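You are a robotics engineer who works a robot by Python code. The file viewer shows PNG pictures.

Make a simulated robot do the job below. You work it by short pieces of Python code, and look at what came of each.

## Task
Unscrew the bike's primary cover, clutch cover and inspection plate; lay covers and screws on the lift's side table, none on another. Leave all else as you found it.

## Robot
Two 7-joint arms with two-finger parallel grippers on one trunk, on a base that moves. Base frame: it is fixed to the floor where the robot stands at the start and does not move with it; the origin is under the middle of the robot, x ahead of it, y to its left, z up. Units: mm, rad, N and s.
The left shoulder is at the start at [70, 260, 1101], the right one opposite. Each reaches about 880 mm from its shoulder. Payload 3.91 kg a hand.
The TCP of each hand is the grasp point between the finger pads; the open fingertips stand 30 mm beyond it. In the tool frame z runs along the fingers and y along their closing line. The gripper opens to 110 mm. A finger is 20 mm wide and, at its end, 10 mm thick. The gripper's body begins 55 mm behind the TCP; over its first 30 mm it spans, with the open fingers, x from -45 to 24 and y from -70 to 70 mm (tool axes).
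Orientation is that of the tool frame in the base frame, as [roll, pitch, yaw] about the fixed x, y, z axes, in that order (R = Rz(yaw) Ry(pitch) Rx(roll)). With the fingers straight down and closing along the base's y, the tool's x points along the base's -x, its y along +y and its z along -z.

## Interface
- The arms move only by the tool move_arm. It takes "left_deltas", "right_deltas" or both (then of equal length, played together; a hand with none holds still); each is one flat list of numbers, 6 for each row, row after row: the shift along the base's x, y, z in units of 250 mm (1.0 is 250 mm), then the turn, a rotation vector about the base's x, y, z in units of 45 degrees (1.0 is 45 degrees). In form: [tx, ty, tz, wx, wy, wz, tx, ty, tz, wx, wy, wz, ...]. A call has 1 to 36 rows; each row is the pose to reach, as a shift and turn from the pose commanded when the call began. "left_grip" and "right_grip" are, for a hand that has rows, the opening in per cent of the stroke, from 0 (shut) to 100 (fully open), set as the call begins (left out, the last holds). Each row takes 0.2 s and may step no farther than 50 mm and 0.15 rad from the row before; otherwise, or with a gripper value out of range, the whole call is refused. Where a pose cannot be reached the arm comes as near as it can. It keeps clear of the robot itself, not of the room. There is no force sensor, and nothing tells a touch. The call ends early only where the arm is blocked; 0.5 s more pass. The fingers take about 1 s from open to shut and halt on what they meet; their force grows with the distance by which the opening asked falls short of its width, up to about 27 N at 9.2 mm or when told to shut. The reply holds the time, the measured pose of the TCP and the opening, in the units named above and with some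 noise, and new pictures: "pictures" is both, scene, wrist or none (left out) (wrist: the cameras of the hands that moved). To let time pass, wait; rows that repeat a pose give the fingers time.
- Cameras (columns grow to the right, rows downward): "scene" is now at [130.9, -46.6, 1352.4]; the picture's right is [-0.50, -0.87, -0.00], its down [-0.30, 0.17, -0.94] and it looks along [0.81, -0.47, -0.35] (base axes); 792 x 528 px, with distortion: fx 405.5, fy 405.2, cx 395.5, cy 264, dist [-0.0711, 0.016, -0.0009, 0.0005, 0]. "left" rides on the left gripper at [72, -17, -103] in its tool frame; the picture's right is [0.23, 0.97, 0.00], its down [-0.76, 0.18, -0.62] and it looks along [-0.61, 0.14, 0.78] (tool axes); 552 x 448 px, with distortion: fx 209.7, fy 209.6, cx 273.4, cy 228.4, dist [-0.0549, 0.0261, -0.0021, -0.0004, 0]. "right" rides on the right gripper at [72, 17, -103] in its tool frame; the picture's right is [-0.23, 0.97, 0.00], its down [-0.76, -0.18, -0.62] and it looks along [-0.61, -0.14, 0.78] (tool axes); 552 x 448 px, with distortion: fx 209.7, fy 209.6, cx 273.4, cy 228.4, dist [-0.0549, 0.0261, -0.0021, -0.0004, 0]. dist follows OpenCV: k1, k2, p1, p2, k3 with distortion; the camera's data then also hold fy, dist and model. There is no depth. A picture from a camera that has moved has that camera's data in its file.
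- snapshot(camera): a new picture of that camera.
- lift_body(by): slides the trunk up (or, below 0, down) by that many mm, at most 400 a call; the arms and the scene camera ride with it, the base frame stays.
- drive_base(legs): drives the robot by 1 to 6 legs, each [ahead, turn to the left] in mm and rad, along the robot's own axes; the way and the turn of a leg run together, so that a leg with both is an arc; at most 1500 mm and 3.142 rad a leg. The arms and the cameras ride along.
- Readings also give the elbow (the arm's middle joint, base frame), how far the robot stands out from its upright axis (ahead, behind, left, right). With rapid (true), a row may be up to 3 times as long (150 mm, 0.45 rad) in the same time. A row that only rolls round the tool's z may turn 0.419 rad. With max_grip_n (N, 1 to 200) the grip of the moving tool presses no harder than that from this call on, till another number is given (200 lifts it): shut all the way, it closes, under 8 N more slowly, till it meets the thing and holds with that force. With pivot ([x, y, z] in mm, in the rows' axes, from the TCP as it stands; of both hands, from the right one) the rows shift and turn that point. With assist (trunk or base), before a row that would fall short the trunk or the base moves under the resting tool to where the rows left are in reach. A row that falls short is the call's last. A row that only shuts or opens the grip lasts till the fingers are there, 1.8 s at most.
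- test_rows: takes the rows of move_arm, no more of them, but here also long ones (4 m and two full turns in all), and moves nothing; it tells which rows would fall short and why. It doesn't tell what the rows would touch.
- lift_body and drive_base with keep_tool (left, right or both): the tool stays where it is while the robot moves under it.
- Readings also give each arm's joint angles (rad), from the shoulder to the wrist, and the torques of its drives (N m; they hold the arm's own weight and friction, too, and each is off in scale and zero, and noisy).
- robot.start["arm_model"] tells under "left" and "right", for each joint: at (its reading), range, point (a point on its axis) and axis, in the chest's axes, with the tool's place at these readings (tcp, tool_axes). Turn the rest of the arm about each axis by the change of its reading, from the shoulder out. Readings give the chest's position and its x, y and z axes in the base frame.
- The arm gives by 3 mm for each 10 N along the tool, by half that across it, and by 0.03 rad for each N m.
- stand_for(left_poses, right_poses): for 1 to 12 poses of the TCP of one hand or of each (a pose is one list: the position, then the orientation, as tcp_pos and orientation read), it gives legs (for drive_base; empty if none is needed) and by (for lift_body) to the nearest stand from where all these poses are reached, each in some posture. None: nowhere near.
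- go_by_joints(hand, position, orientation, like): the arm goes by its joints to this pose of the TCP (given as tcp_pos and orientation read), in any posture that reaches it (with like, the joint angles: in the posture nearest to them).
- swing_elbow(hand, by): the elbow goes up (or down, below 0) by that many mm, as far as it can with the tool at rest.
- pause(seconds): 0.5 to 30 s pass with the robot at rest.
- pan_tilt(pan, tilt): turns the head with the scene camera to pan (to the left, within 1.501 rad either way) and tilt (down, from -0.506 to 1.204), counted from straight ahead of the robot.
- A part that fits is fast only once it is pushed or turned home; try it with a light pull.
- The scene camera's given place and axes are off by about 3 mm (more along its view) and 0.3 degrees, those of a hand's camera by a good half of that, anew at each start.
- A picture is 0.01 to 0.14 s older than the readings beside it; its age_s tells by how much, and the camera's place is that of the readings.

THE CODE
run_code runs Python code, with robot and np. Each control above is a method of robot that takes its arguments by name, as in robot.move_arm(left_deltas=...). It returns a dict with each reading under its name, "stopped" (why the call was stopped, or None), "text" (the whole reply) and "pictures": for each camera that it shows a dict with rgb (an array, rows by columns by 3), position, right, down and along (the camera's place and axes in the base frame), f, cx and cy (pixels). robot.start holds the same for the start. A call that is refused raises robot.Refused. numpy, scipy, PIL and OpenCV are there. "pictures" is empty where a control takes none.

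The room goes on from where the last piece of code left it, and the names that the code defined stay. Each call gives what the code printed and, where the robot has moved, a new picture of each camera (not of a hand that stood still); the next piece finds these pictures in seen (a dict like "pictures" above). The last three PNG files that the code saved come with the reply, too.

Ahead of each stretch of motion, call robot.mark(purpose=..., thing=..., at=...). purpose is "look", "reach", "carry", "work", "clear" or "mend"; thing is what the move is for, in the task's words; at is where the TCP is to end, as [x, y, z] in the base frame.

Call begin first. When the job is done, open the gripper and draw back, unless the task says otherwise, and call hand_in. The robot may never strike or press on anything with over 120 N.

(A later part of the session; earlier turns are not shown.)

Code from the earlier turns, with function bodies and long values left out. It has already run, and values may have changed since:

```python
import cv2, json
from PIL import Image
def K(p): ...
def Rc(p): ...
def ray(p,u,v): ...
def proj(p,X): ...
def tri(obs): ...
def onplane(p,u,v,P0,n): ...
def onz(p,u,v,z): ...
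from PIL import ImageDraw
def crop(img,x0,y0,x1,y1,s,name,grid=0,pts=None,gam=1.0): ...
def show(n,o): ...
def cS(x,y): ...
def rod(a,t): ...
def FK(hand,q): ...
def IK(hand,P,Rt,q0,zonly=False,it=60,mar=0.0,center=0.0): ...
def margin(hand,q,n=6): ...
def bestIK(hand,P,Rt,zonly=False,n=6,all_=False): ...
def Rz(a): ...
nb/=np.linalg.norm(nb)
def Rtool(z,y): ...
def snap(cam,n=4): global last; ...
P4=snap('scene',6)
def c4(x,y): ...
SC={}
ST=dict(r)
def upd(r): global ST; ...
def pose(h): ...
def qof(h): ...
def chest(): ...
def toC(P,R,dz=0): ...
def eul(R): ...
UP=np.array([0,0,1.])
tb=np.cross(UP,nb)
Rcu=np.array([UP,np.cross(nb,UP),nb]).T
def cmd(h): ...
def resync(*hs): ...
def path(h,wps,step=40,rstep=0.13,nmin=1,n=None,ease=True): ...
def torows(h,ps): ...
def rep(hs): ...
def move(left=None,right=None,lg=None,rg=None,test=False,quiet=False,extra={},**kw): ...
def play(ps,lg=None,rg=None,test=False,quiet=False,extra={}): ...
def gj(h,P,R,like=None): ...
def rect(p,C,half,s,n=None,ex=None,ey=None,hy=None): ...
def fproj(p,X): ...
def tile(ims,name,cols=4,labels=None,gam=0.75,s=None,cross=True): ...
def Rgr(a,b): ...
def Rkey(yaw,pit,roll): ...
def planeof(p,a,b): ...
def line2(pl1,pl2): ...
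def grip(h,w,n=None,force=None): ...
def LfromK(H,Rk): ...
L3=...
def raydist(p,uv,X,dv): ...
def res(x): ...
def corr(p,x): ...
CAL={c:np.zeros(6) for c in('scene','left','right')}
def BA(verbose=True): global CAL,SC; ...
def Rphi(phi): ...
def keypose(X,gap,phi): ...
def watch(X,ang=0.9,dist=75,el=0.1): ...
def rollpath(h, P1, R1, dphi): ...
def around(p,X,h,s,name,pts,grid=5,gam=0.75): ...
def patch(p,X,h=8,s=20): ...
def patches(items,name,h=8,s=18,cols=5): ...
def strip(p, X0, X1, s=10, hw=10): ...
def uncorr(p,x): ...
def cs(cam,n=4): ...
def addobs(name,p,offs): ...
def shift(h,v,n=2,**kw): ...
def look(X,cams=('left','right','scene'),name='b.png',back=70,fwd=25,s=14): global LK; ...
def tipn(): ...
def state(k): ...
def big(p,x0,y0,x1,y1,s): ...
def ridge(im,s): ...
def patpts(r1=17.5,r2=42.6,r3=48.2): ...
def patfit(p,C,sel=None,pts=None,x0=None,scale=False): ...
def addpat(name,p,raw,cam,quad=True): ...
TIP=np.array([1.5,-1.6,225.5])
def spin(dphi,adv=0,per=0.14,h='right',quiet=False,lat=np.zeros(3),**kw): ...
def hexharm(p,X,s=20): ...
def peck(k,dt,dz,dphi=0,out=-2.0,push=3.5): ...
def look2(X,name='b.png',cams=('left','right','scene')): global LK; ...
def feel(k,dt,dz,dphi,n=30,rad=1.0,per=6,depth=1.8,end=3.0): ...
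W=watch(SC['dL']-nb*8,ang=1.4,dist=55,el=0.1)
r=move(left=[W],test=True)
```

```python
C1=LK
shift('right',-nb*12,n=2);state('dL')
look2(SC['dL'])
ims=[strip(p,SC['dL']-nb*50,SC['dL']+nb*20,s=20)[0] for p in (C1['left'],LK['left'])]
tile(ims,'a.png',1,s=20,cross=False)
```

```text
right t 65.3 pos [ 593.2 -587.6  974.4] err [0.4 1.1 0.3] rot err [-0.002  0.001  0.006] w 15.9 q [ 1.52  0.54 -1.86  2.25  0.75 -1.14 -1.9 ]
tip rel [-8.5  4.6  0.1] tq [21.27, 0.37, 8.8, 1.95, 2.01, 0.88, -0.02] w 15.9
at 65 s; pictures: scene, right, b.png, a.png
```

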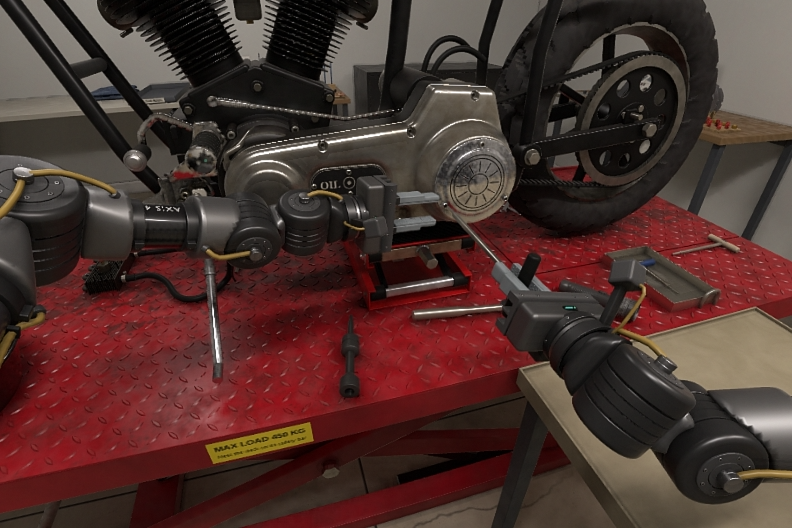

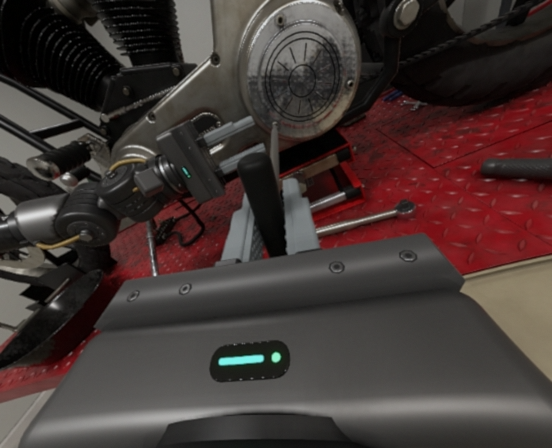

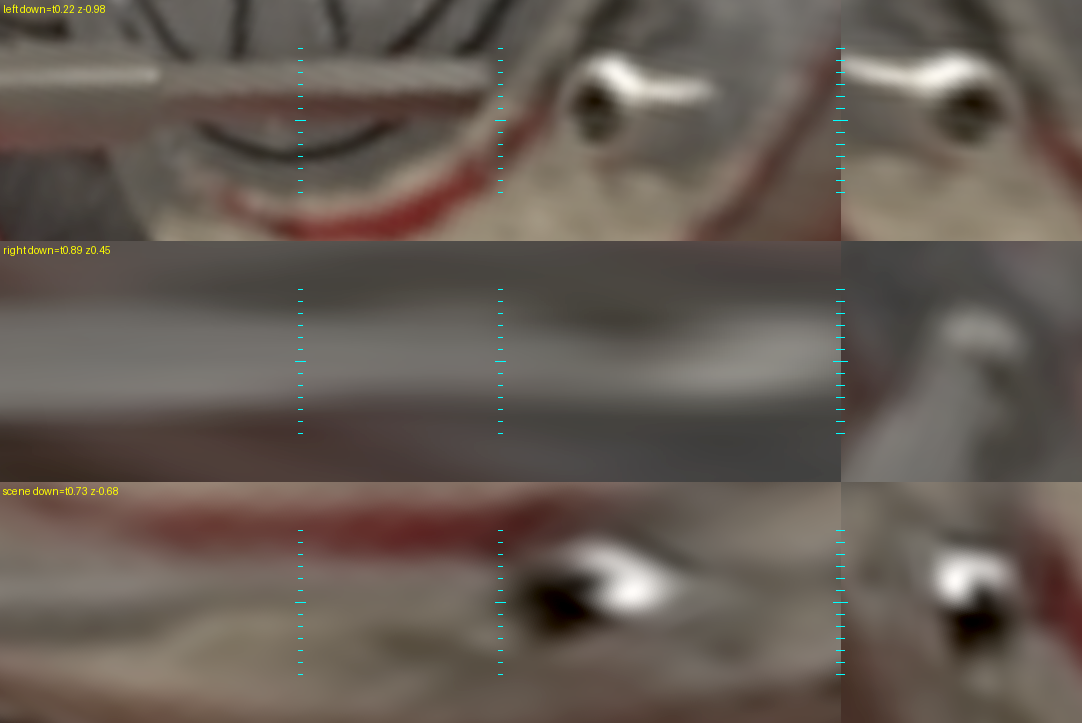

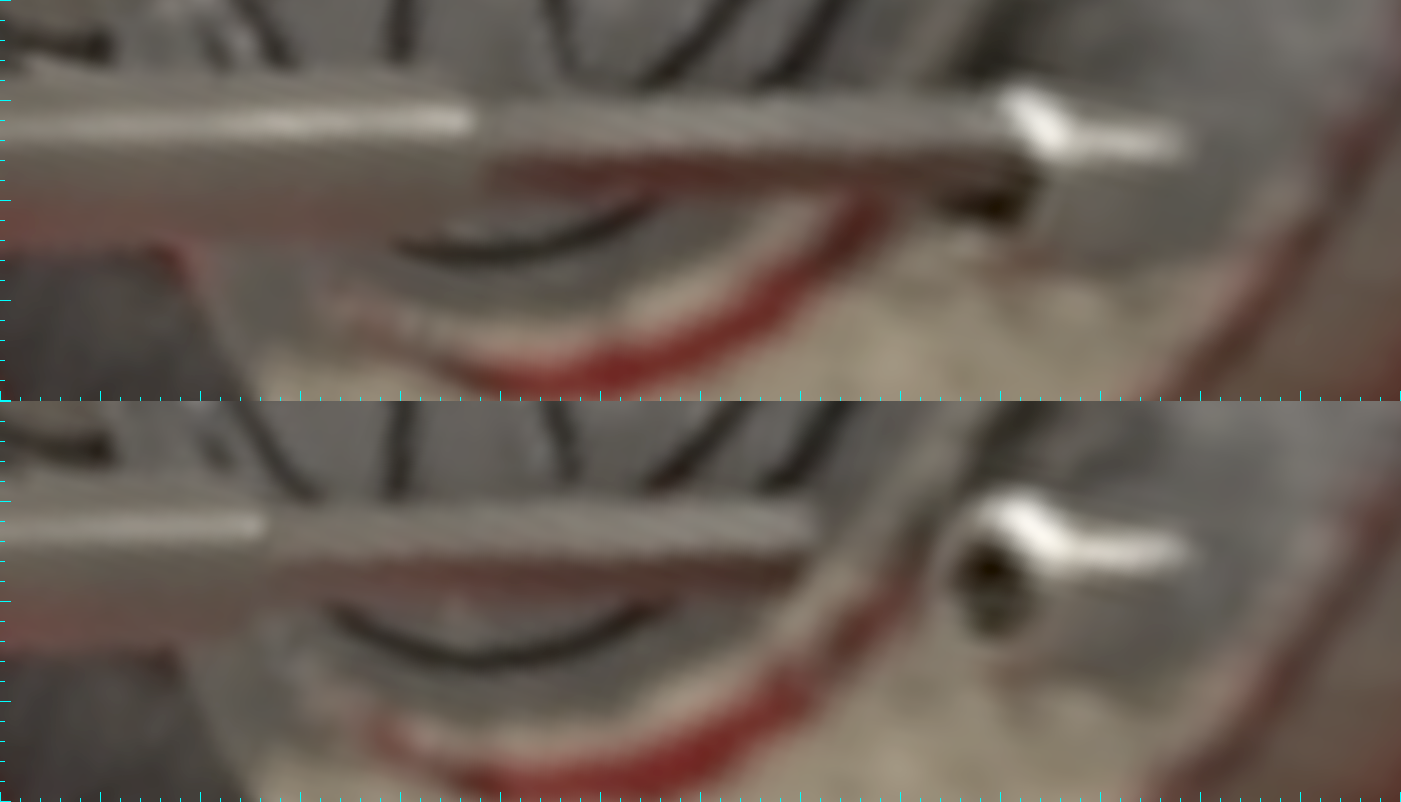

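```python
def phi_now():
    M=Rcu.T@cmd('right')[1];return np.arctan2(M[1,0],M[0,0])
print(phi_now())
def hover(k,dt,dz,gap,dphi=0,per=.14):
    P,R=cmd('right');X=P+R@TIP;X2=X-nb*((X-SC[k])@nb+gap)+tb*dt+UP*dz
    n=max(2,int(np.ceil(abs(dphi)/per)));ps=[]
    for u in np.arange(1,n+1)/n:
        R2=R@Rz(dphi*u);ps.append((X+(X2-X)*u-R2@TIP,R2))
    play({'right':ps});state(k)
P,R=cmd('right');Xt=SC['dL']+tb*(-0.5)+UP*2.0
TIP=np.r_[(R.T@(Xt-P))[:2],225.0];print(TIP)
def look3(X,name='b.png',cams=('left','right','scene'),n=4):
    global LK
    LK={c:cs(c,n) for c in cams};s=20
    rows=[]
    for c in cams:
        p=LK[c];v=X-p['position'];sn=np.linalg.norm(np.cross(v/np.linalg.norm(v),nb))
        # image-like view: across = mm, along = mm as seen
        e=np.cross(nb,v);e/=np.linalg.norm(e);a=np.cross(v,e);a/=np.linalg.norm(a)
        if a@nb<0:a=-a
        g=np.arange(-30*s,12*s+1)/s;g2=np.arange(-8*s,8*s+1)/s
        Y=X[None,None]+(g[None,:,None]/sn)*nb+g2[:,None,None]*e if sn>0.4 else X[None,None]+g[None,:,None]*a+g2[:,None,None]*e
        uv=fproj(p,Y.reshape(-1,3)).reshape(len(g2),len(g),2).astype(np.float32)
        im=cv2.remap(p['rgb'].astype(np.float32),uv[...,0],uv[...,1],cv2.INTER_CUBIC).clip(0,255)
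        im=(im/255)**0.7;lo,hi=np.percentile(im,[0.5,97]);im=((im-lo)/(hi-lo)).clip(0,1)*255
        rows.append((im.astype(np.uint8),f"{c} down=t{e@tb:.2f} z{e[2]:.2f} sin={sn:.2f}"))
    im=Image.fromarray(np.vstack([r_[0] for r_ in rows]));d=ImageDraw.Draw(im);H=16*s+1
    for j,(_,l) in enumerate(rows):
        d.text((3,H*j+3),l,fill=(255,255,0))
        for x in (200,400,800):
            for k in range(-6,7): d.line([x-(8 if k==0 else 3),H*j+8*s+k*s,x+(8 if k==0 else 3),H*j+8*s+k*s],fill=(0,255,255))
    im.save(name)
robot.mark(purpose="work",thing="clutch cover screw (lower left): key into its socket",at=(cmd('right')[0]+nb*10).tolist())
hover('dL',0.3,-1.4,4,dphi=-0.03-phi_now())
look3(SC['dL'])
```

```text
0.2499999999999995
[  4.084   0.64  225.   ]
right t 66.3 pos [ 598.8 -588.8  973.2] err [0.5 0.1 0.8] rot err [0.001 0.003 0.001] w 15.9 q [ 1.56  0.53 -1.91  2.22  0.74 -1.13 -2.12]
tip rel [-3.5  0.1  0.8] tq [22.26, 0.83, 8.37, 2.21, 1.97, 0.96, 0.01] w 15.9
at 66 s; pictures: scene, right, b.png
```

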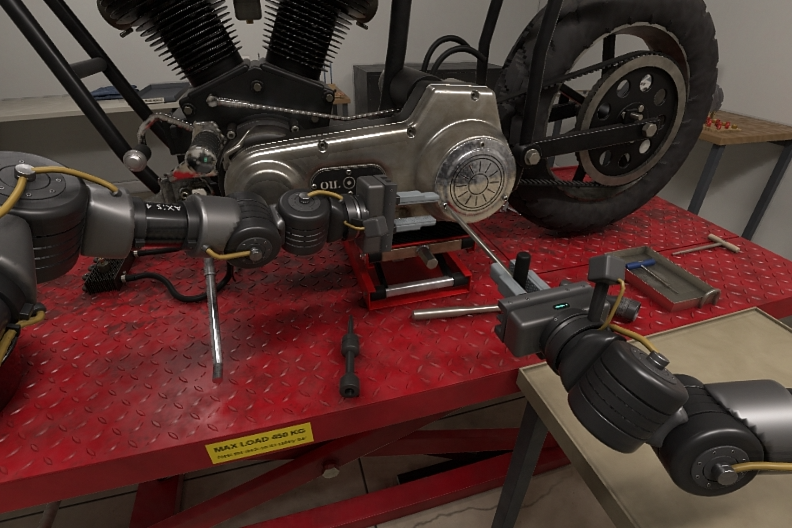

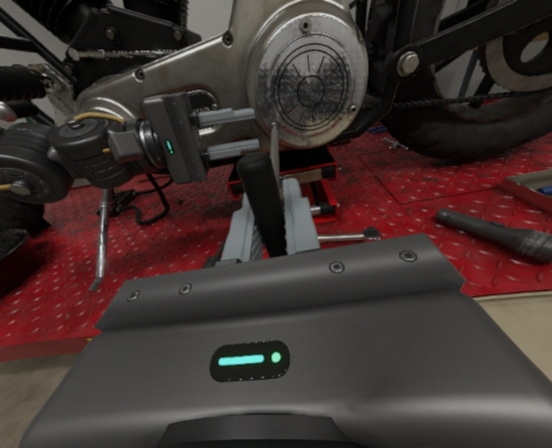

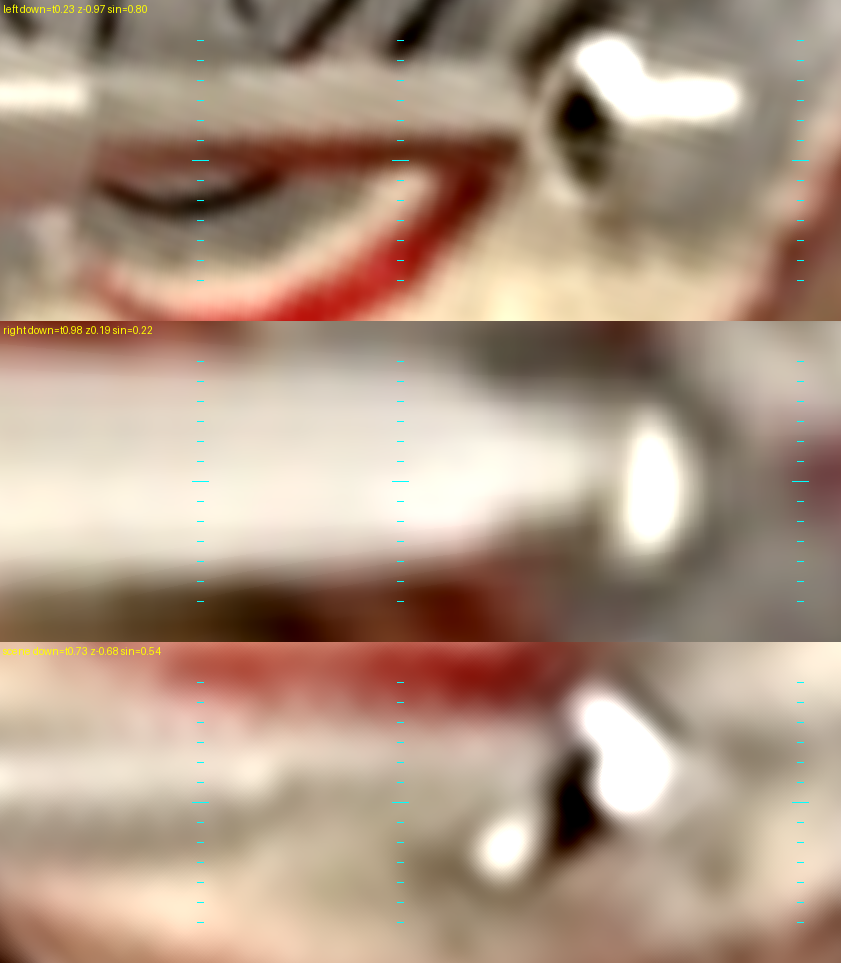

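```python
hover('dL',1.1,-0.55,2.5)
look3(SC['dL'])
```

```text
right t 67.0 pos [ 599.  -587.5  972.3] err [-0.7  0.2  0.5] rot err [0.002 0.003 0.   ] w 15.9 q [ 1.56  0.52 -1.91  2.22  0.75 -1.13 -2.12]
tip rel [-3.2  1.2 -0.2] tq [21.32, 0.2, 8.71, 1.46, 2.11, 0.92, 0.01] w 15.9
at 67 s; pictures: scene, b.png
```

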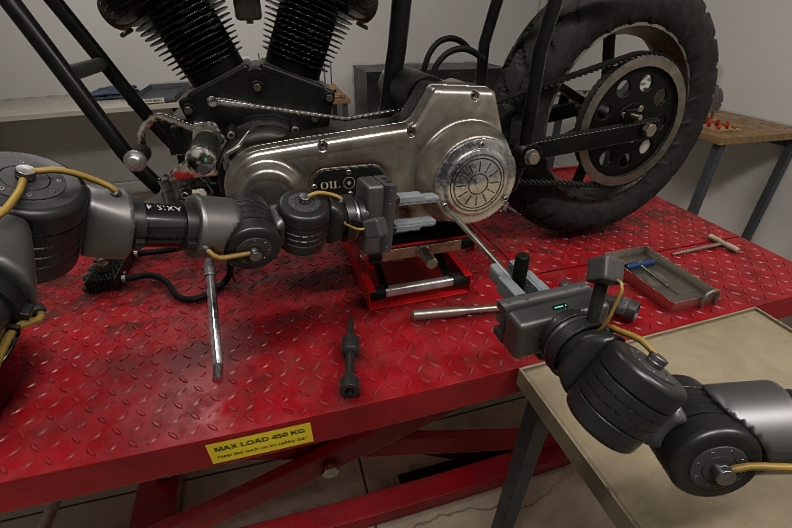

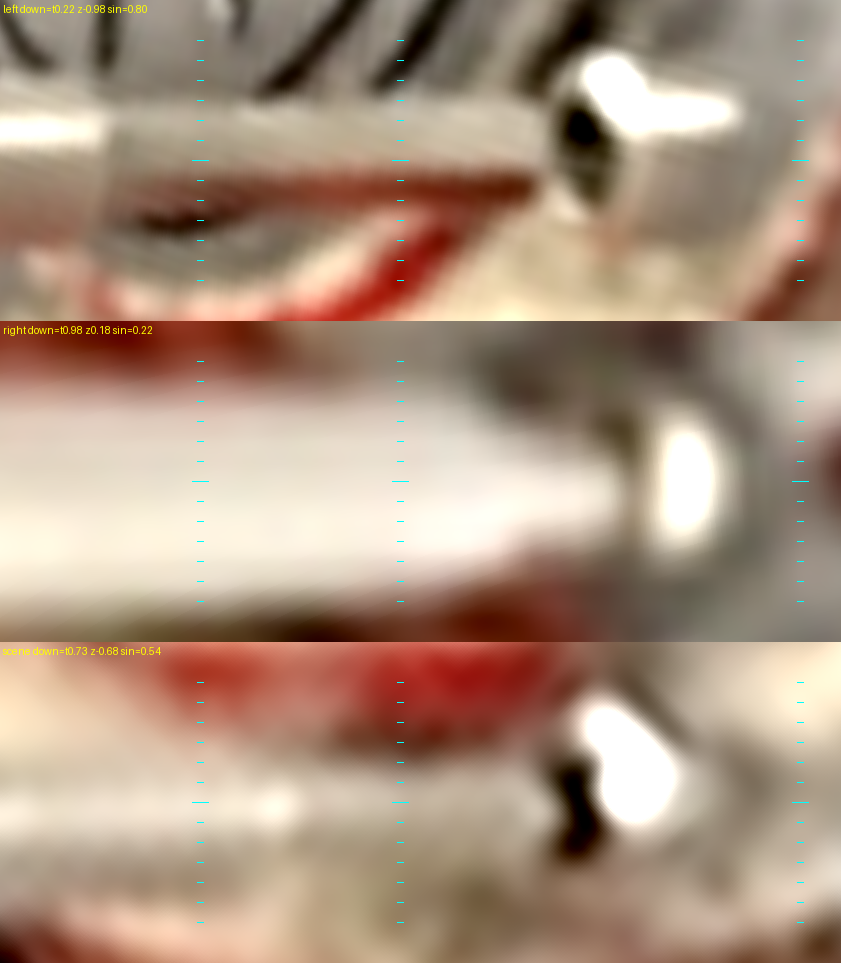

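```python
def push(k,dt,dz,steps=(-2,-0.5,1,3.5)):
    P,R=cmd('right');X=P+R@TIP;X2=X-nb*((X-SC[k])@nb)+tb*dt+UP*dz
    play({'right':[(X2+nb*v-R@TIP,R) for v in steps]});state(k)
push('dL',-0.5,0)
look3(SC['dL'])
```

```text
right t 68.3 pos [ 602.2 -587.7  971.3] err [-3.5 -0.1 -0.5] rot err [0.    0.005 0.001] w 15.9 q [ 1.57  0.52 -1.91  2.21  0.69 -1.13 -2.05]
tip rel [-0.   0.9 -1.5] tq [22.25, -0.67, 9.24, -1.41, 2.29, 0.86, -0.01] w 15.9
at 68 s; pictures: scene, right, b.png
```

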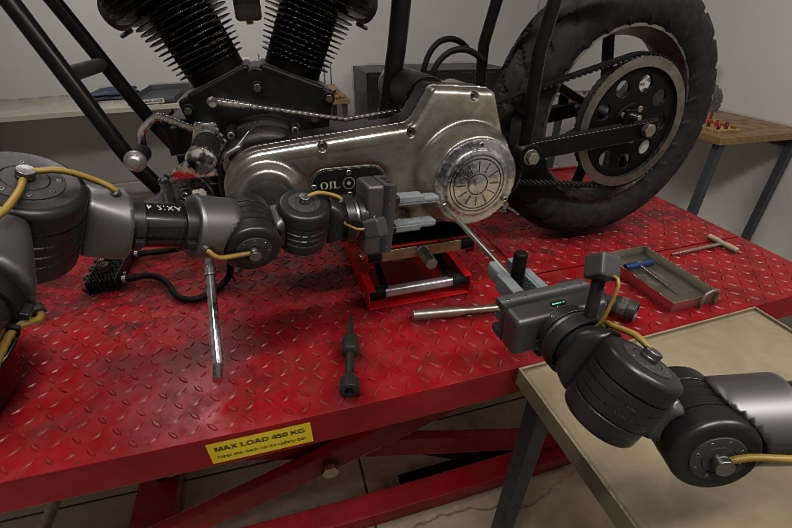

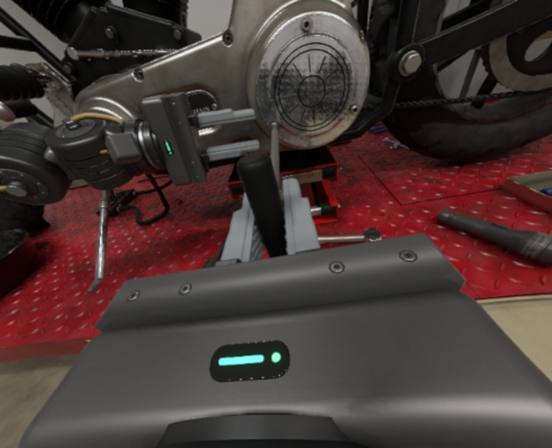

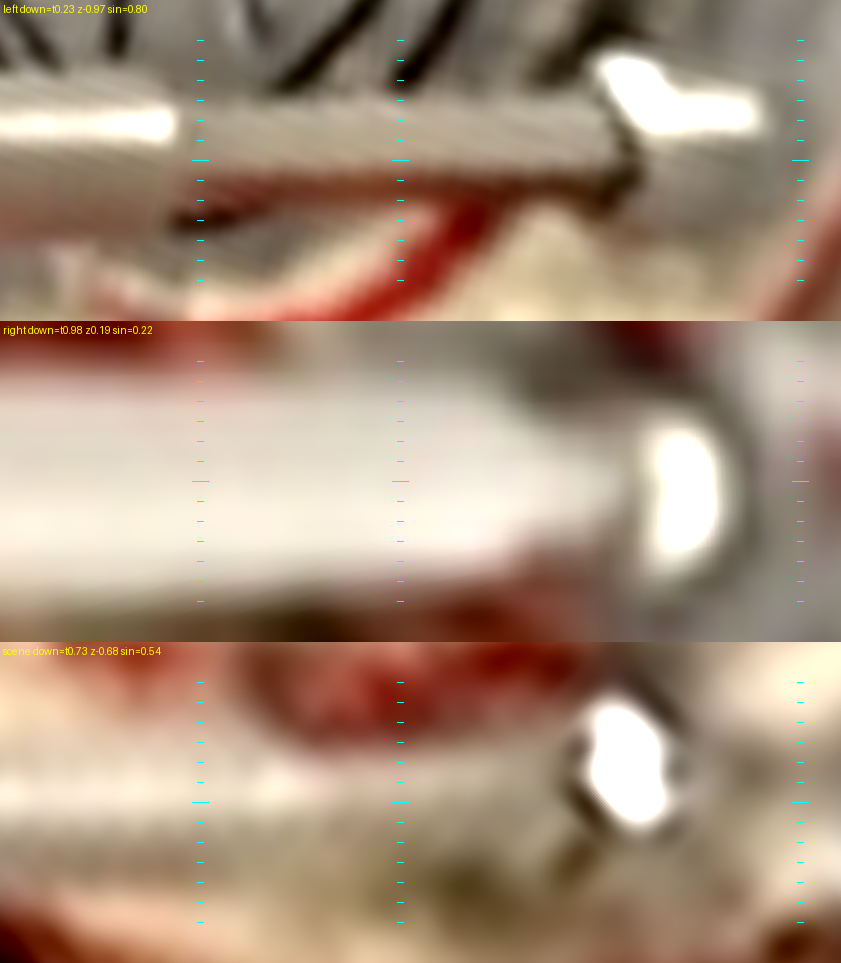

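```python
def rock(k,dt,dz,angs,depth=1.5,end=3.0):
    P,R=cmd('right');X=P+R@TIP;X2=X-nb*((X-SC[k])@nb)+tb*dt+UP*dz;ps=[]
    for a in angs:
        R2=R@Rz(a);ps.append((X2+nb*depth-R2@TIP,R2))
    ps.append((X2+nb*end-R2@TIP,R2))
    play({'right':ps});state(k)
rock('dL',0.8,0,[0,.1,.2,.3,.2,.1,0,-.1,-.2,-.3,-.2,-.1,0])
look3(SC['dL'])
```

```text
right t 71.6 pos [ 602.1 -586.6  972.2] err [-3.1  0.3  0.4] rot err [ 0.     0.    -0.004] w 15.9 q [ 1.58  0.52 -1.92  2.21  0.73 -1.14 -2.09]
tip rel [-0.   0.9  0.4] tq [22.1, 0.83, 8.81, -0.25, 2.2, 0.89, -0.02] w 15.9
at 72 s; pictures: scene, right, b.png
```

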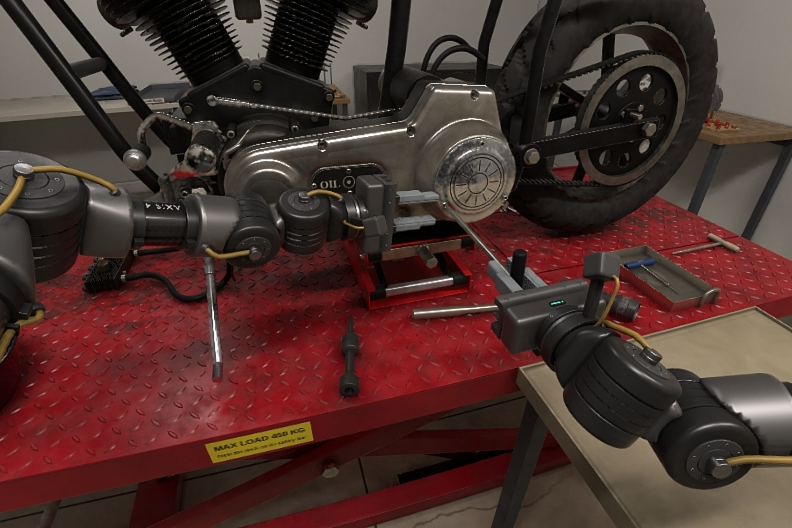

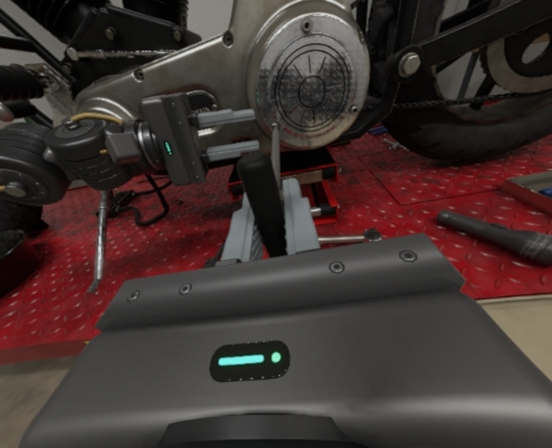

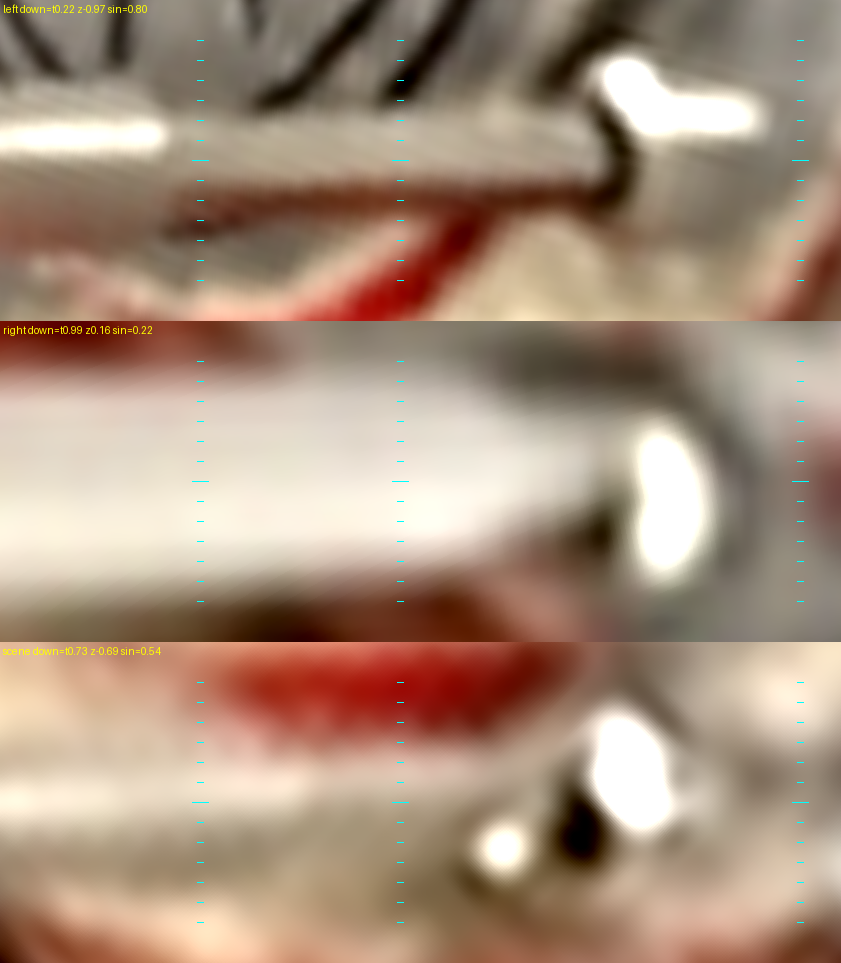

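```python
def peck(k,dt,dz,dphi=0,out=-2.0,push=2.5):
    P,R=cmd('right');X=P+R@TIP;X=X-nb*((X-SC[k])@nb);X2=X+tb*dt+UP*dz
    n=max(1,int(np.ceil(abs(dphi)/.14)))
    ps=[(X+nb*out-R@TIP,R)]
    for u in np.arange(1,n+1)/n:
        R2=R@Rz(dphi*u);ps.append((X2+nb*out-R2@TIP,R2))
    ps+=[(X2+nb*v-R2@TIP,R2) for v in (out/2,0.3,push)]
    play({'right':ps});state(k)
peck('dL',0.6,0.2)
look3(SC['dL'])
```

```text
right t 72.9 pos [ 602.  -586.4  972.2] err [-2.6 -0.1  0.2] rot err [-0.004  0.001 -0.001] w 15.9 q [ 1.58  0.52 -1.92  2.21  0.72 -1.13 -2.08]
tip rel [-0.1  1.8  0.2] tq [22.5, 1.15, 8.7, 0.22, 2.33, 0.95, -0.01] w 15.9
at 73 s; pictures: scene, b.png
```

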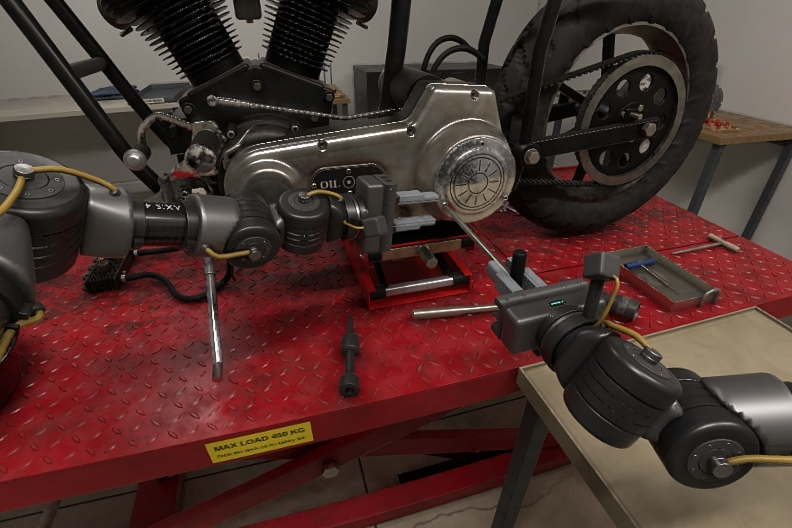

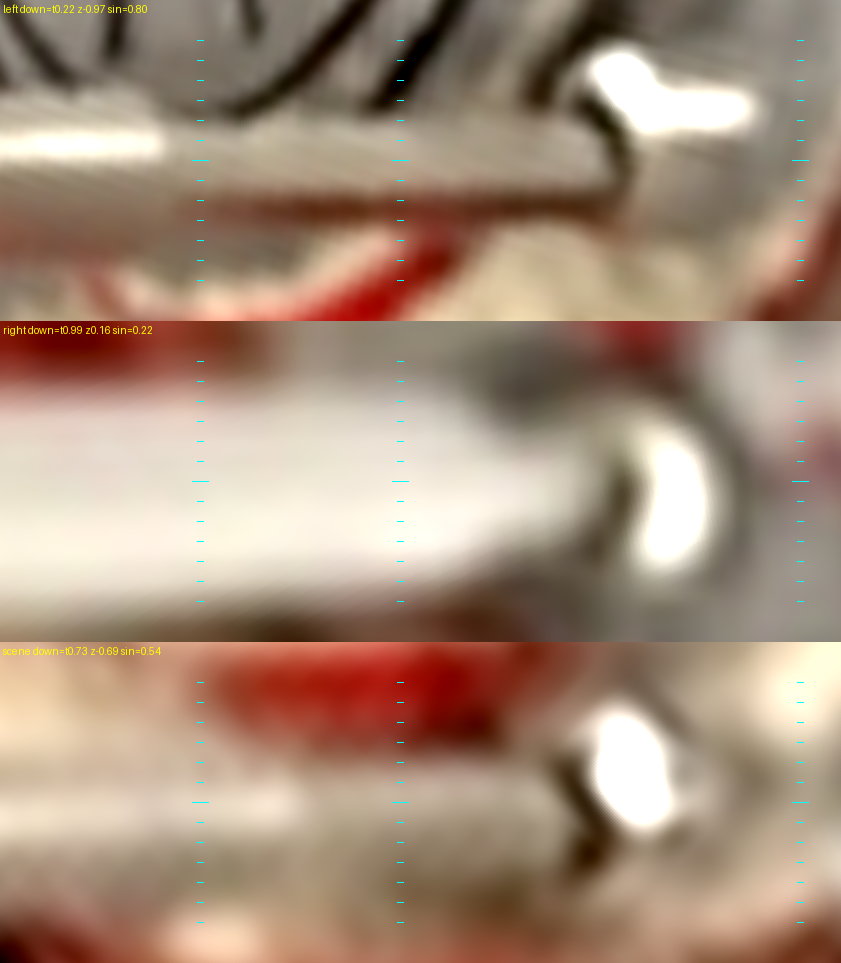

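```python
peck('dL',0.6,1.1,push=2.0)
look3(SC['dL'])
```

```text
right t 74.3 pos [ 603.3 -585.3  973.1] err [-0.8  0.5 -0. ] rot err [-0.002 -0.002 -0.004] w 15.9 q [ 1.57  0.52 -1.91  2.21  0.74 -1.14 -2.1 ]
tip rel [1.3 2.1 1.7] tq [22.65, 1.14, 8.3, 0.26, 1.98, 0.91, 0.04] w 15.9
at 74 s; pictures: scene, right, b.png
```

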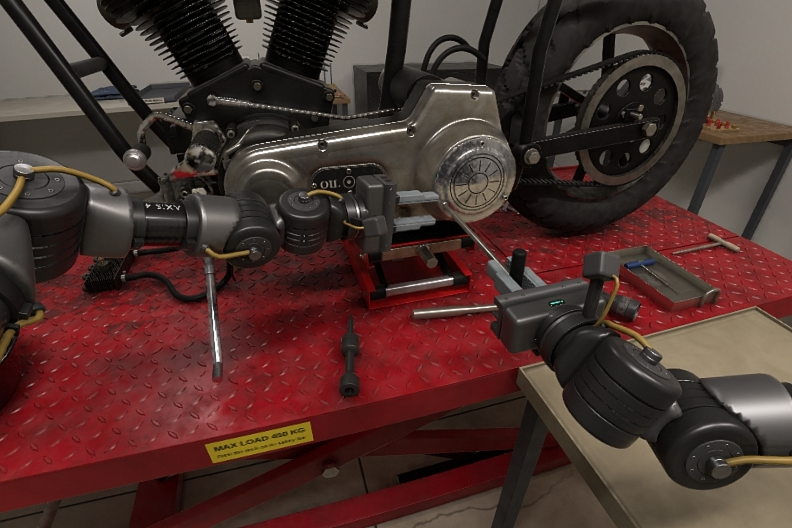

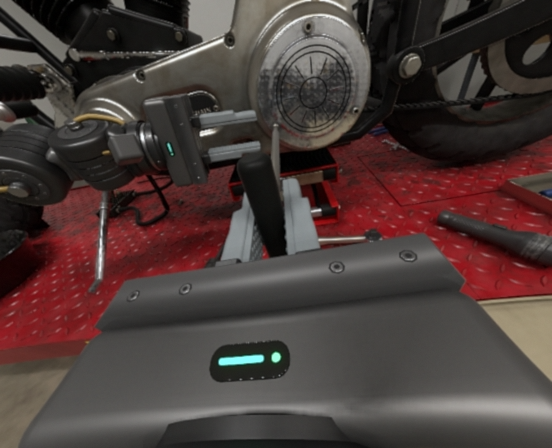

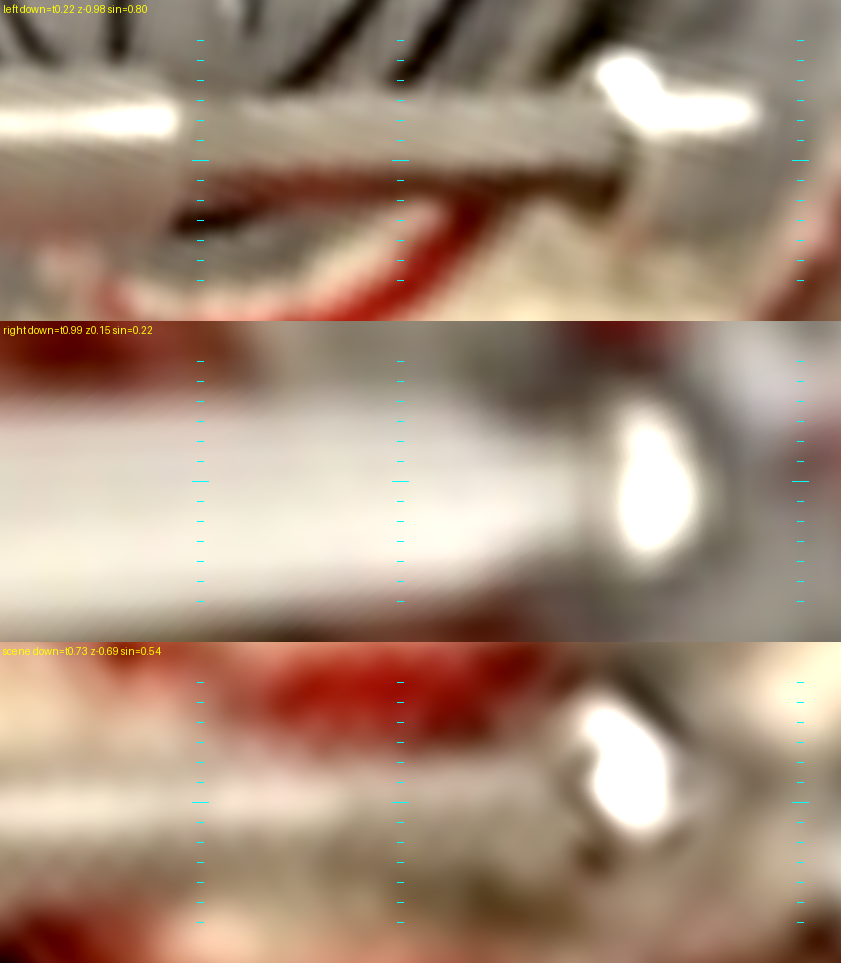

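```python
P,R=cmd('right');TIP=np.r_[(R.T@(SC['dL']+UP*0.6-P))[:2],225.0];print(TIP)
outs=[]
for i in range(3):
    spin(-0.2,0,per=0.07);state('dL')
    look3(SC['dL'],name='t.png',cams=('left','right'));outs.append(np.array(Image.open('t.png'))[:,100:])
    if abs(ST['right_joint torques'][6])>0.15: break
Image.fromarray(np.hstack(outs)).resize((int(741*len(outs)*.7),int(642*.7))).save('b.png')
```

```text
[  3.263   3.016 225.   ]
right t 75.4 pos [ 601.9 -586.3  972.2] err [-2.2  0.2 -0.4] rot err [-0.    -0.005  0.002] w 15.9 q [ 1.58  0.52 -1.94  2.21  0.75 -1.13 -2.29]
tip rel [-0.2  0.8  1.3] tq [22.3, 0.85, 8.74, 0.71, 1.92, 0.68, 0.07] w 15.9
right t 76.4 pos [ 603.1 -588.   973.4] err [-1.1 -0.7  1.2] rot err [ 0.003 -0.001  0.002] w 15.9 q [ 1.61  0.52 -1.96  2.21  0.74 -1.13 -2.45]
tip rel [ 0.8 -0.3  2.1] tq [21.39, -0.26, 8.14, -0.14, 2.34, 0.52, -0.06] w 15.9
right t 77.5 pos [ 604.1 -588.1  972.7] err [-0.2  0.1  0.6] rot err [-0.001 -0.004 -0.001] w 15.9 q [ 1.63  0.5  -2.01  2.21  0.8  -1.12 -2.67]
tip rel [ 1.8 -0.1  2. ] tq [21.94, 0.46, 7.84, 0.37, 2.08, 0.64, -0.04] w 15.9
at 78 s; pictures: scene, right, t.png, b.png
```

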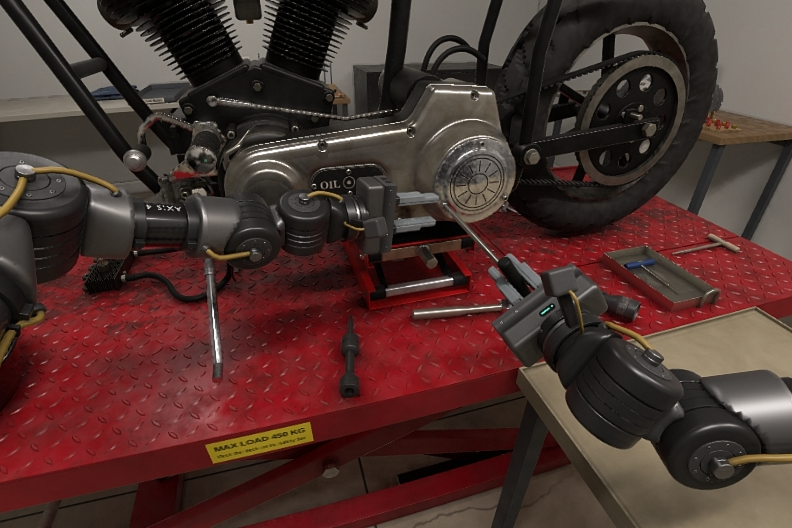

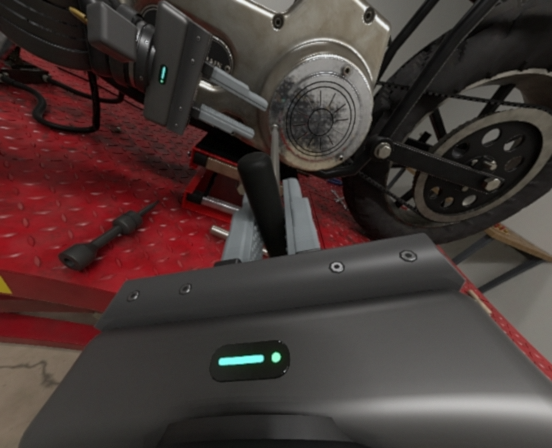

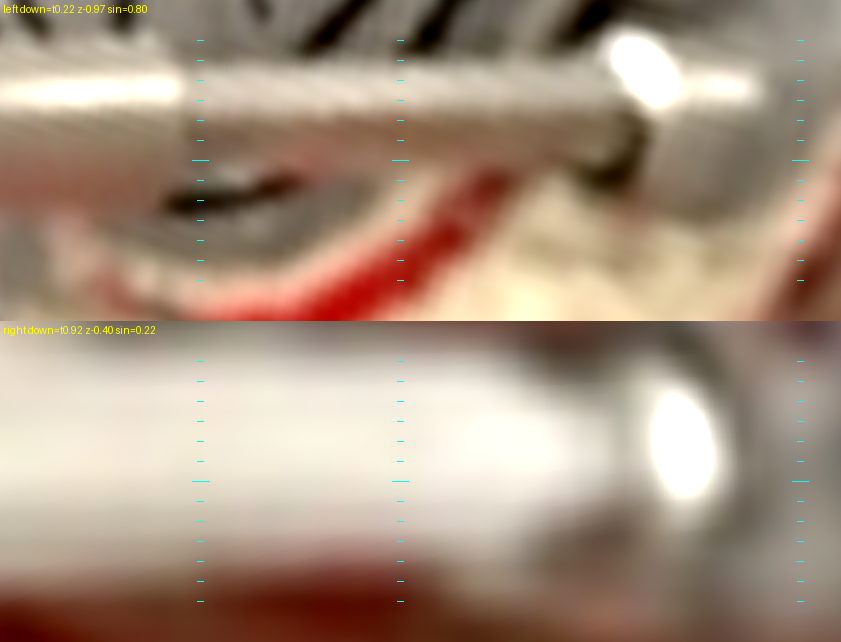

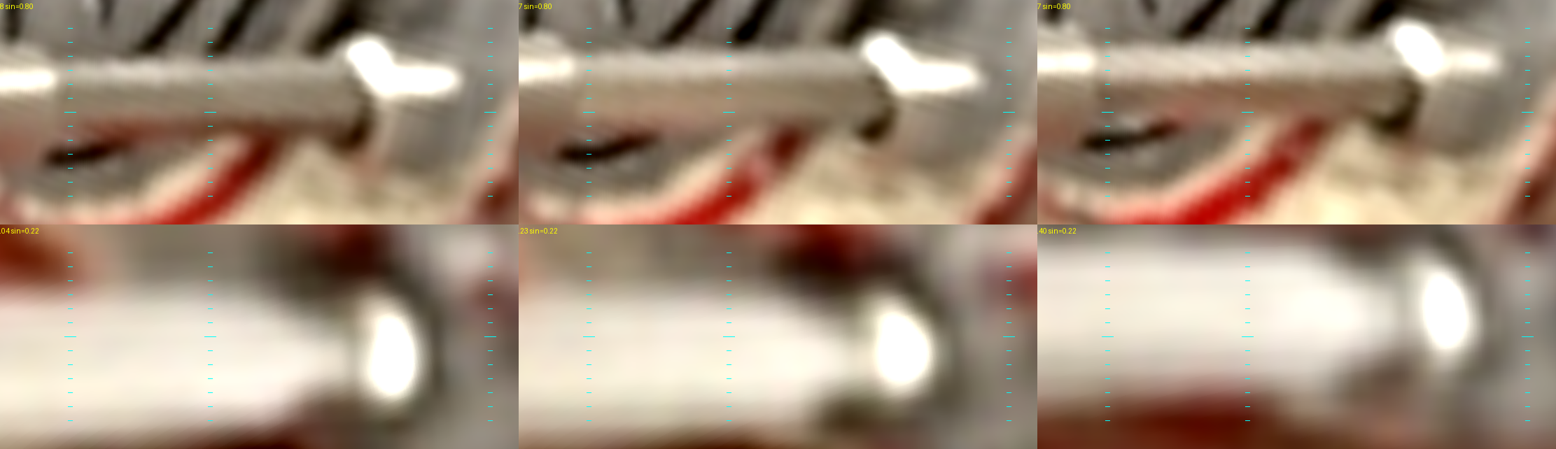

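```python
Pb=cs('scene',10)
Lb=cs('left',8)
Cb=np.array([850,-1095,735.])
ims=[rect(p,Cb,130,3,ex=-tb,ey=-nb) for p in (Pb,corr(P4,CAL['scene']),Lb,corr(L3,CAL['left']))]
tile(ims[:2],'a.png',2,s=30);tile(ims[2:],'b.png',2,s=30)
Ck=np.array([830,-612,750.])
tile([rect(corr(P4,CAL['scene']),Ck,130,3,ex=-tb,ey=-nb),rect(Pb,np.array([900,-1380,735.]),130,3,ex=-tb,ey=-nb)],'c.png',2,s=30)
```

```text
at 78 s; pictures: a.png, b.png, c.png
```

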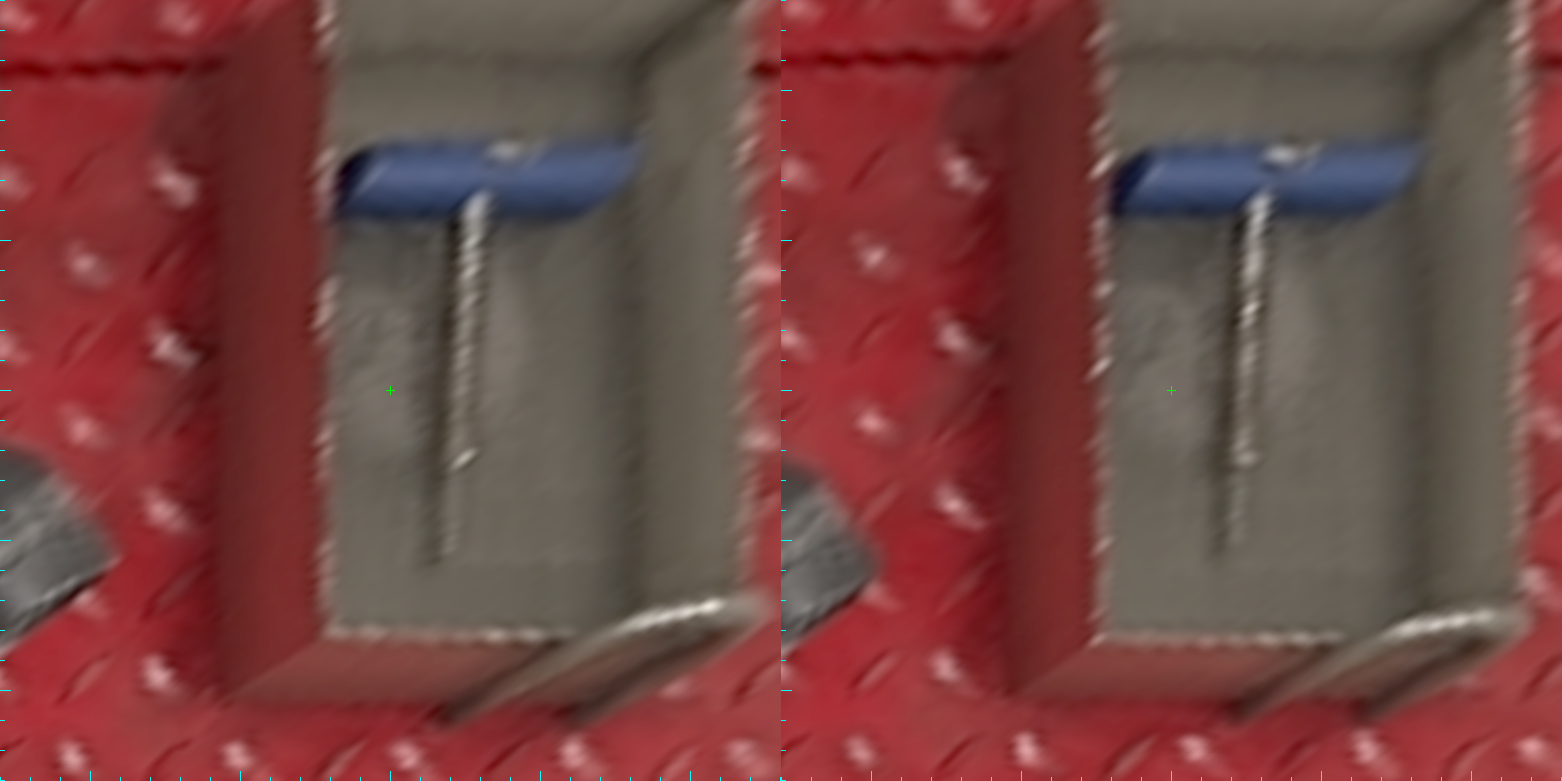

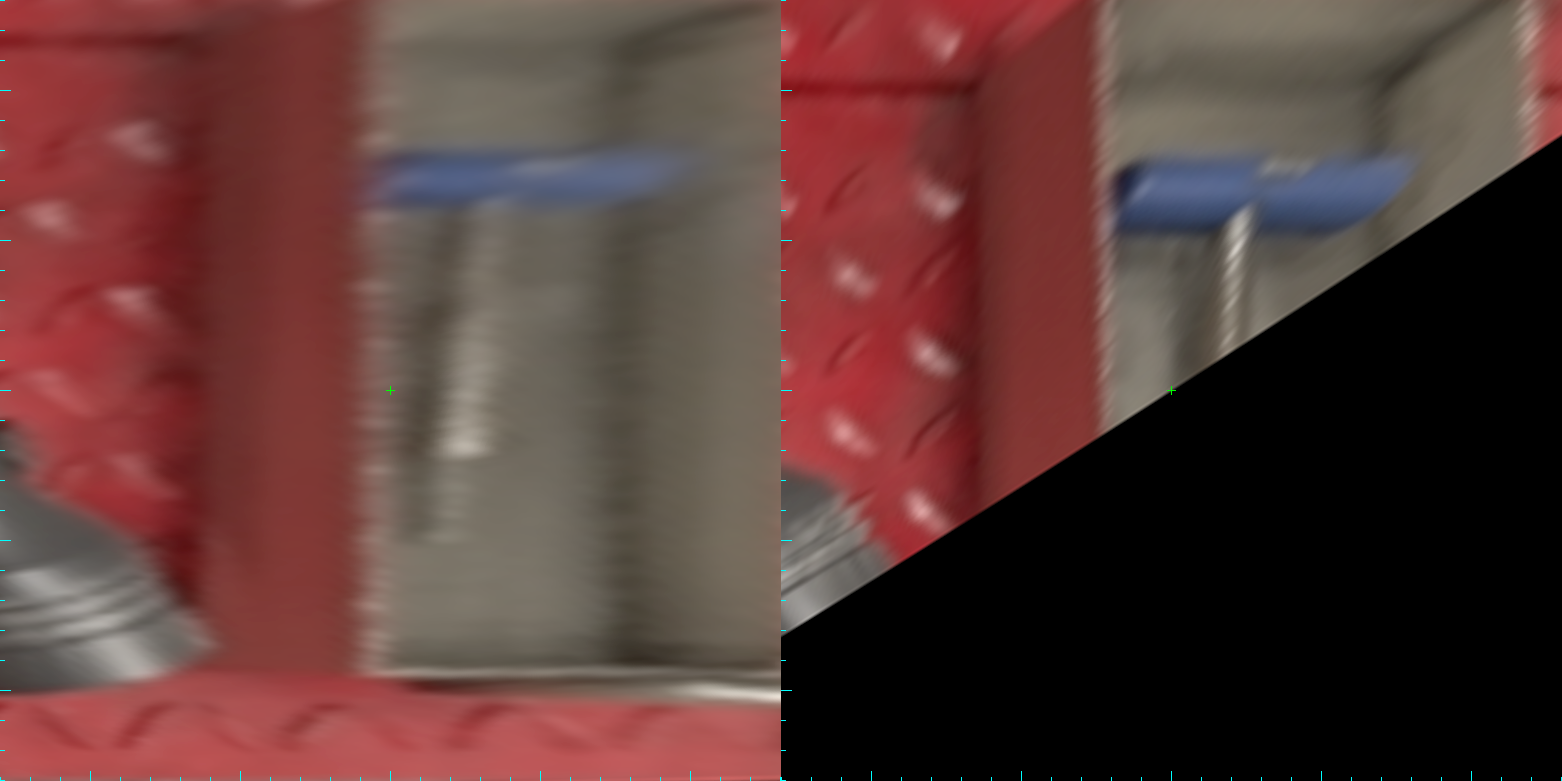

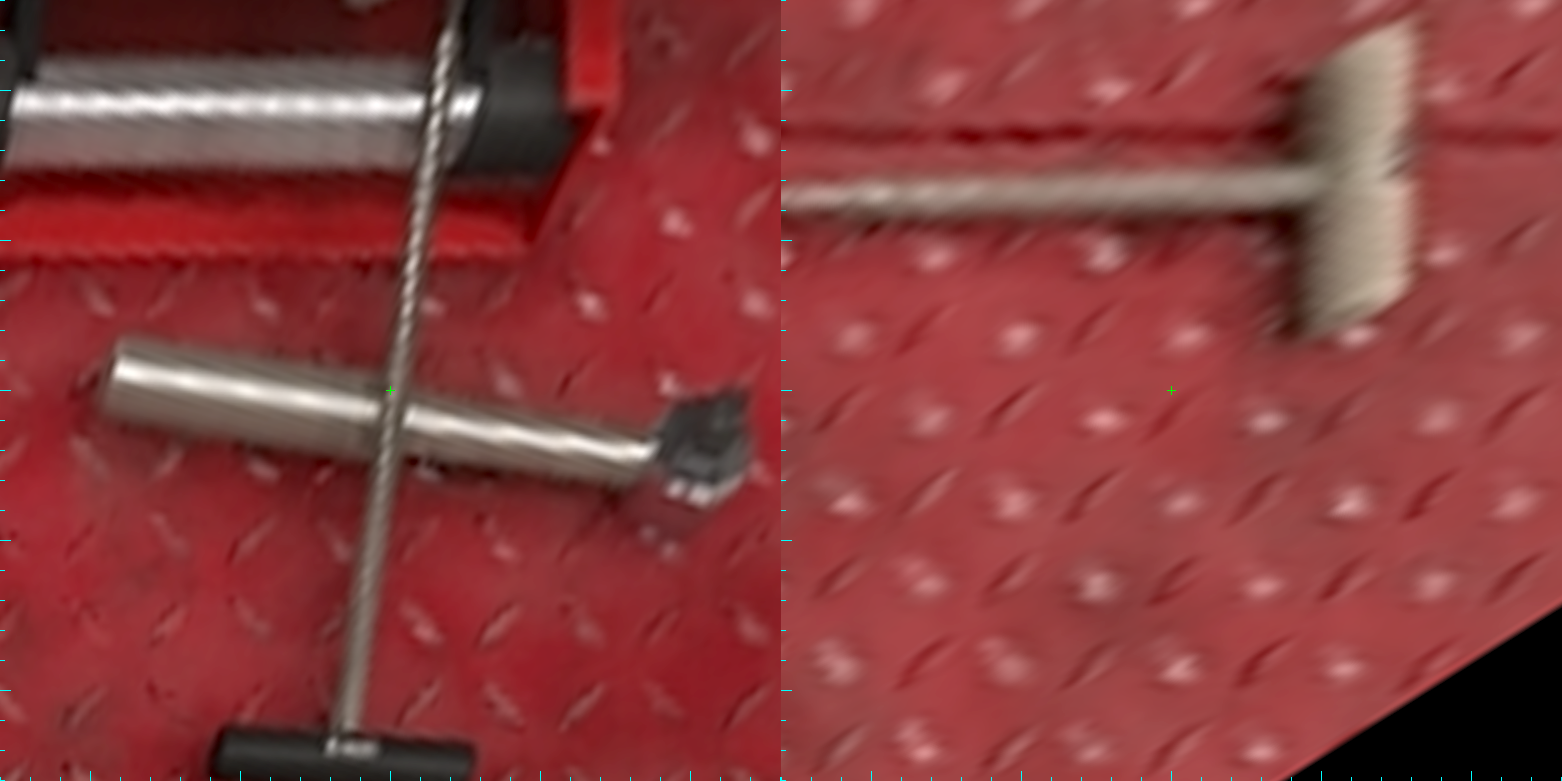

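```python
outs=[]
for i,(a,adv,lat) in enumerate([(-0.18,1.0,-UP*0.7),(-0.2,1.5,np.zeros(3))]):
    r=spin(a,adv,per=0.06,lat=lat);state('dL')
    look3(SC['dL'],name='t.png',cams=('left','right'));outs.append(np.array(Image.open('t.png'))[:,100:])
    if abs(ST['right_joint torques'][6])>0.15 or r['stopped']: break
Image.fromarray(np.hstack(outs)).save('b.png')
```

```text
right t 78.6 pos [ 602.5 -589.5  972.3] err [-2.9 -0.7  1. ] rot err [ 0.001 -0.003  0.001] w 15.9 q [ 1.65  0.5  -2.03  2.2   0.79 -1.12 -2.83]
tip rel [ 0.1 -0.1  1.5] tq [21.59, 0.6, 8.35, -1.11, 2.23, 0.99, -0.03] w 15.9
right t 80.1 pos [ 602.2 -590.4  971.5] err [-4.7 -0.8  0. ] rot err [-0.001 -0.002  0.002] w 15.9 q [ 1.67  0.5  -2.05  2.2   0.8  -1.12 -3.01]
tip rel [-0.3  0.1  0.3] tq [22.6, 0.01, 8.88, -1.58, 2.4, 0.46, -0.01] w 15.9
at 80 s; pictures: scene, right, t.png, b.png
```

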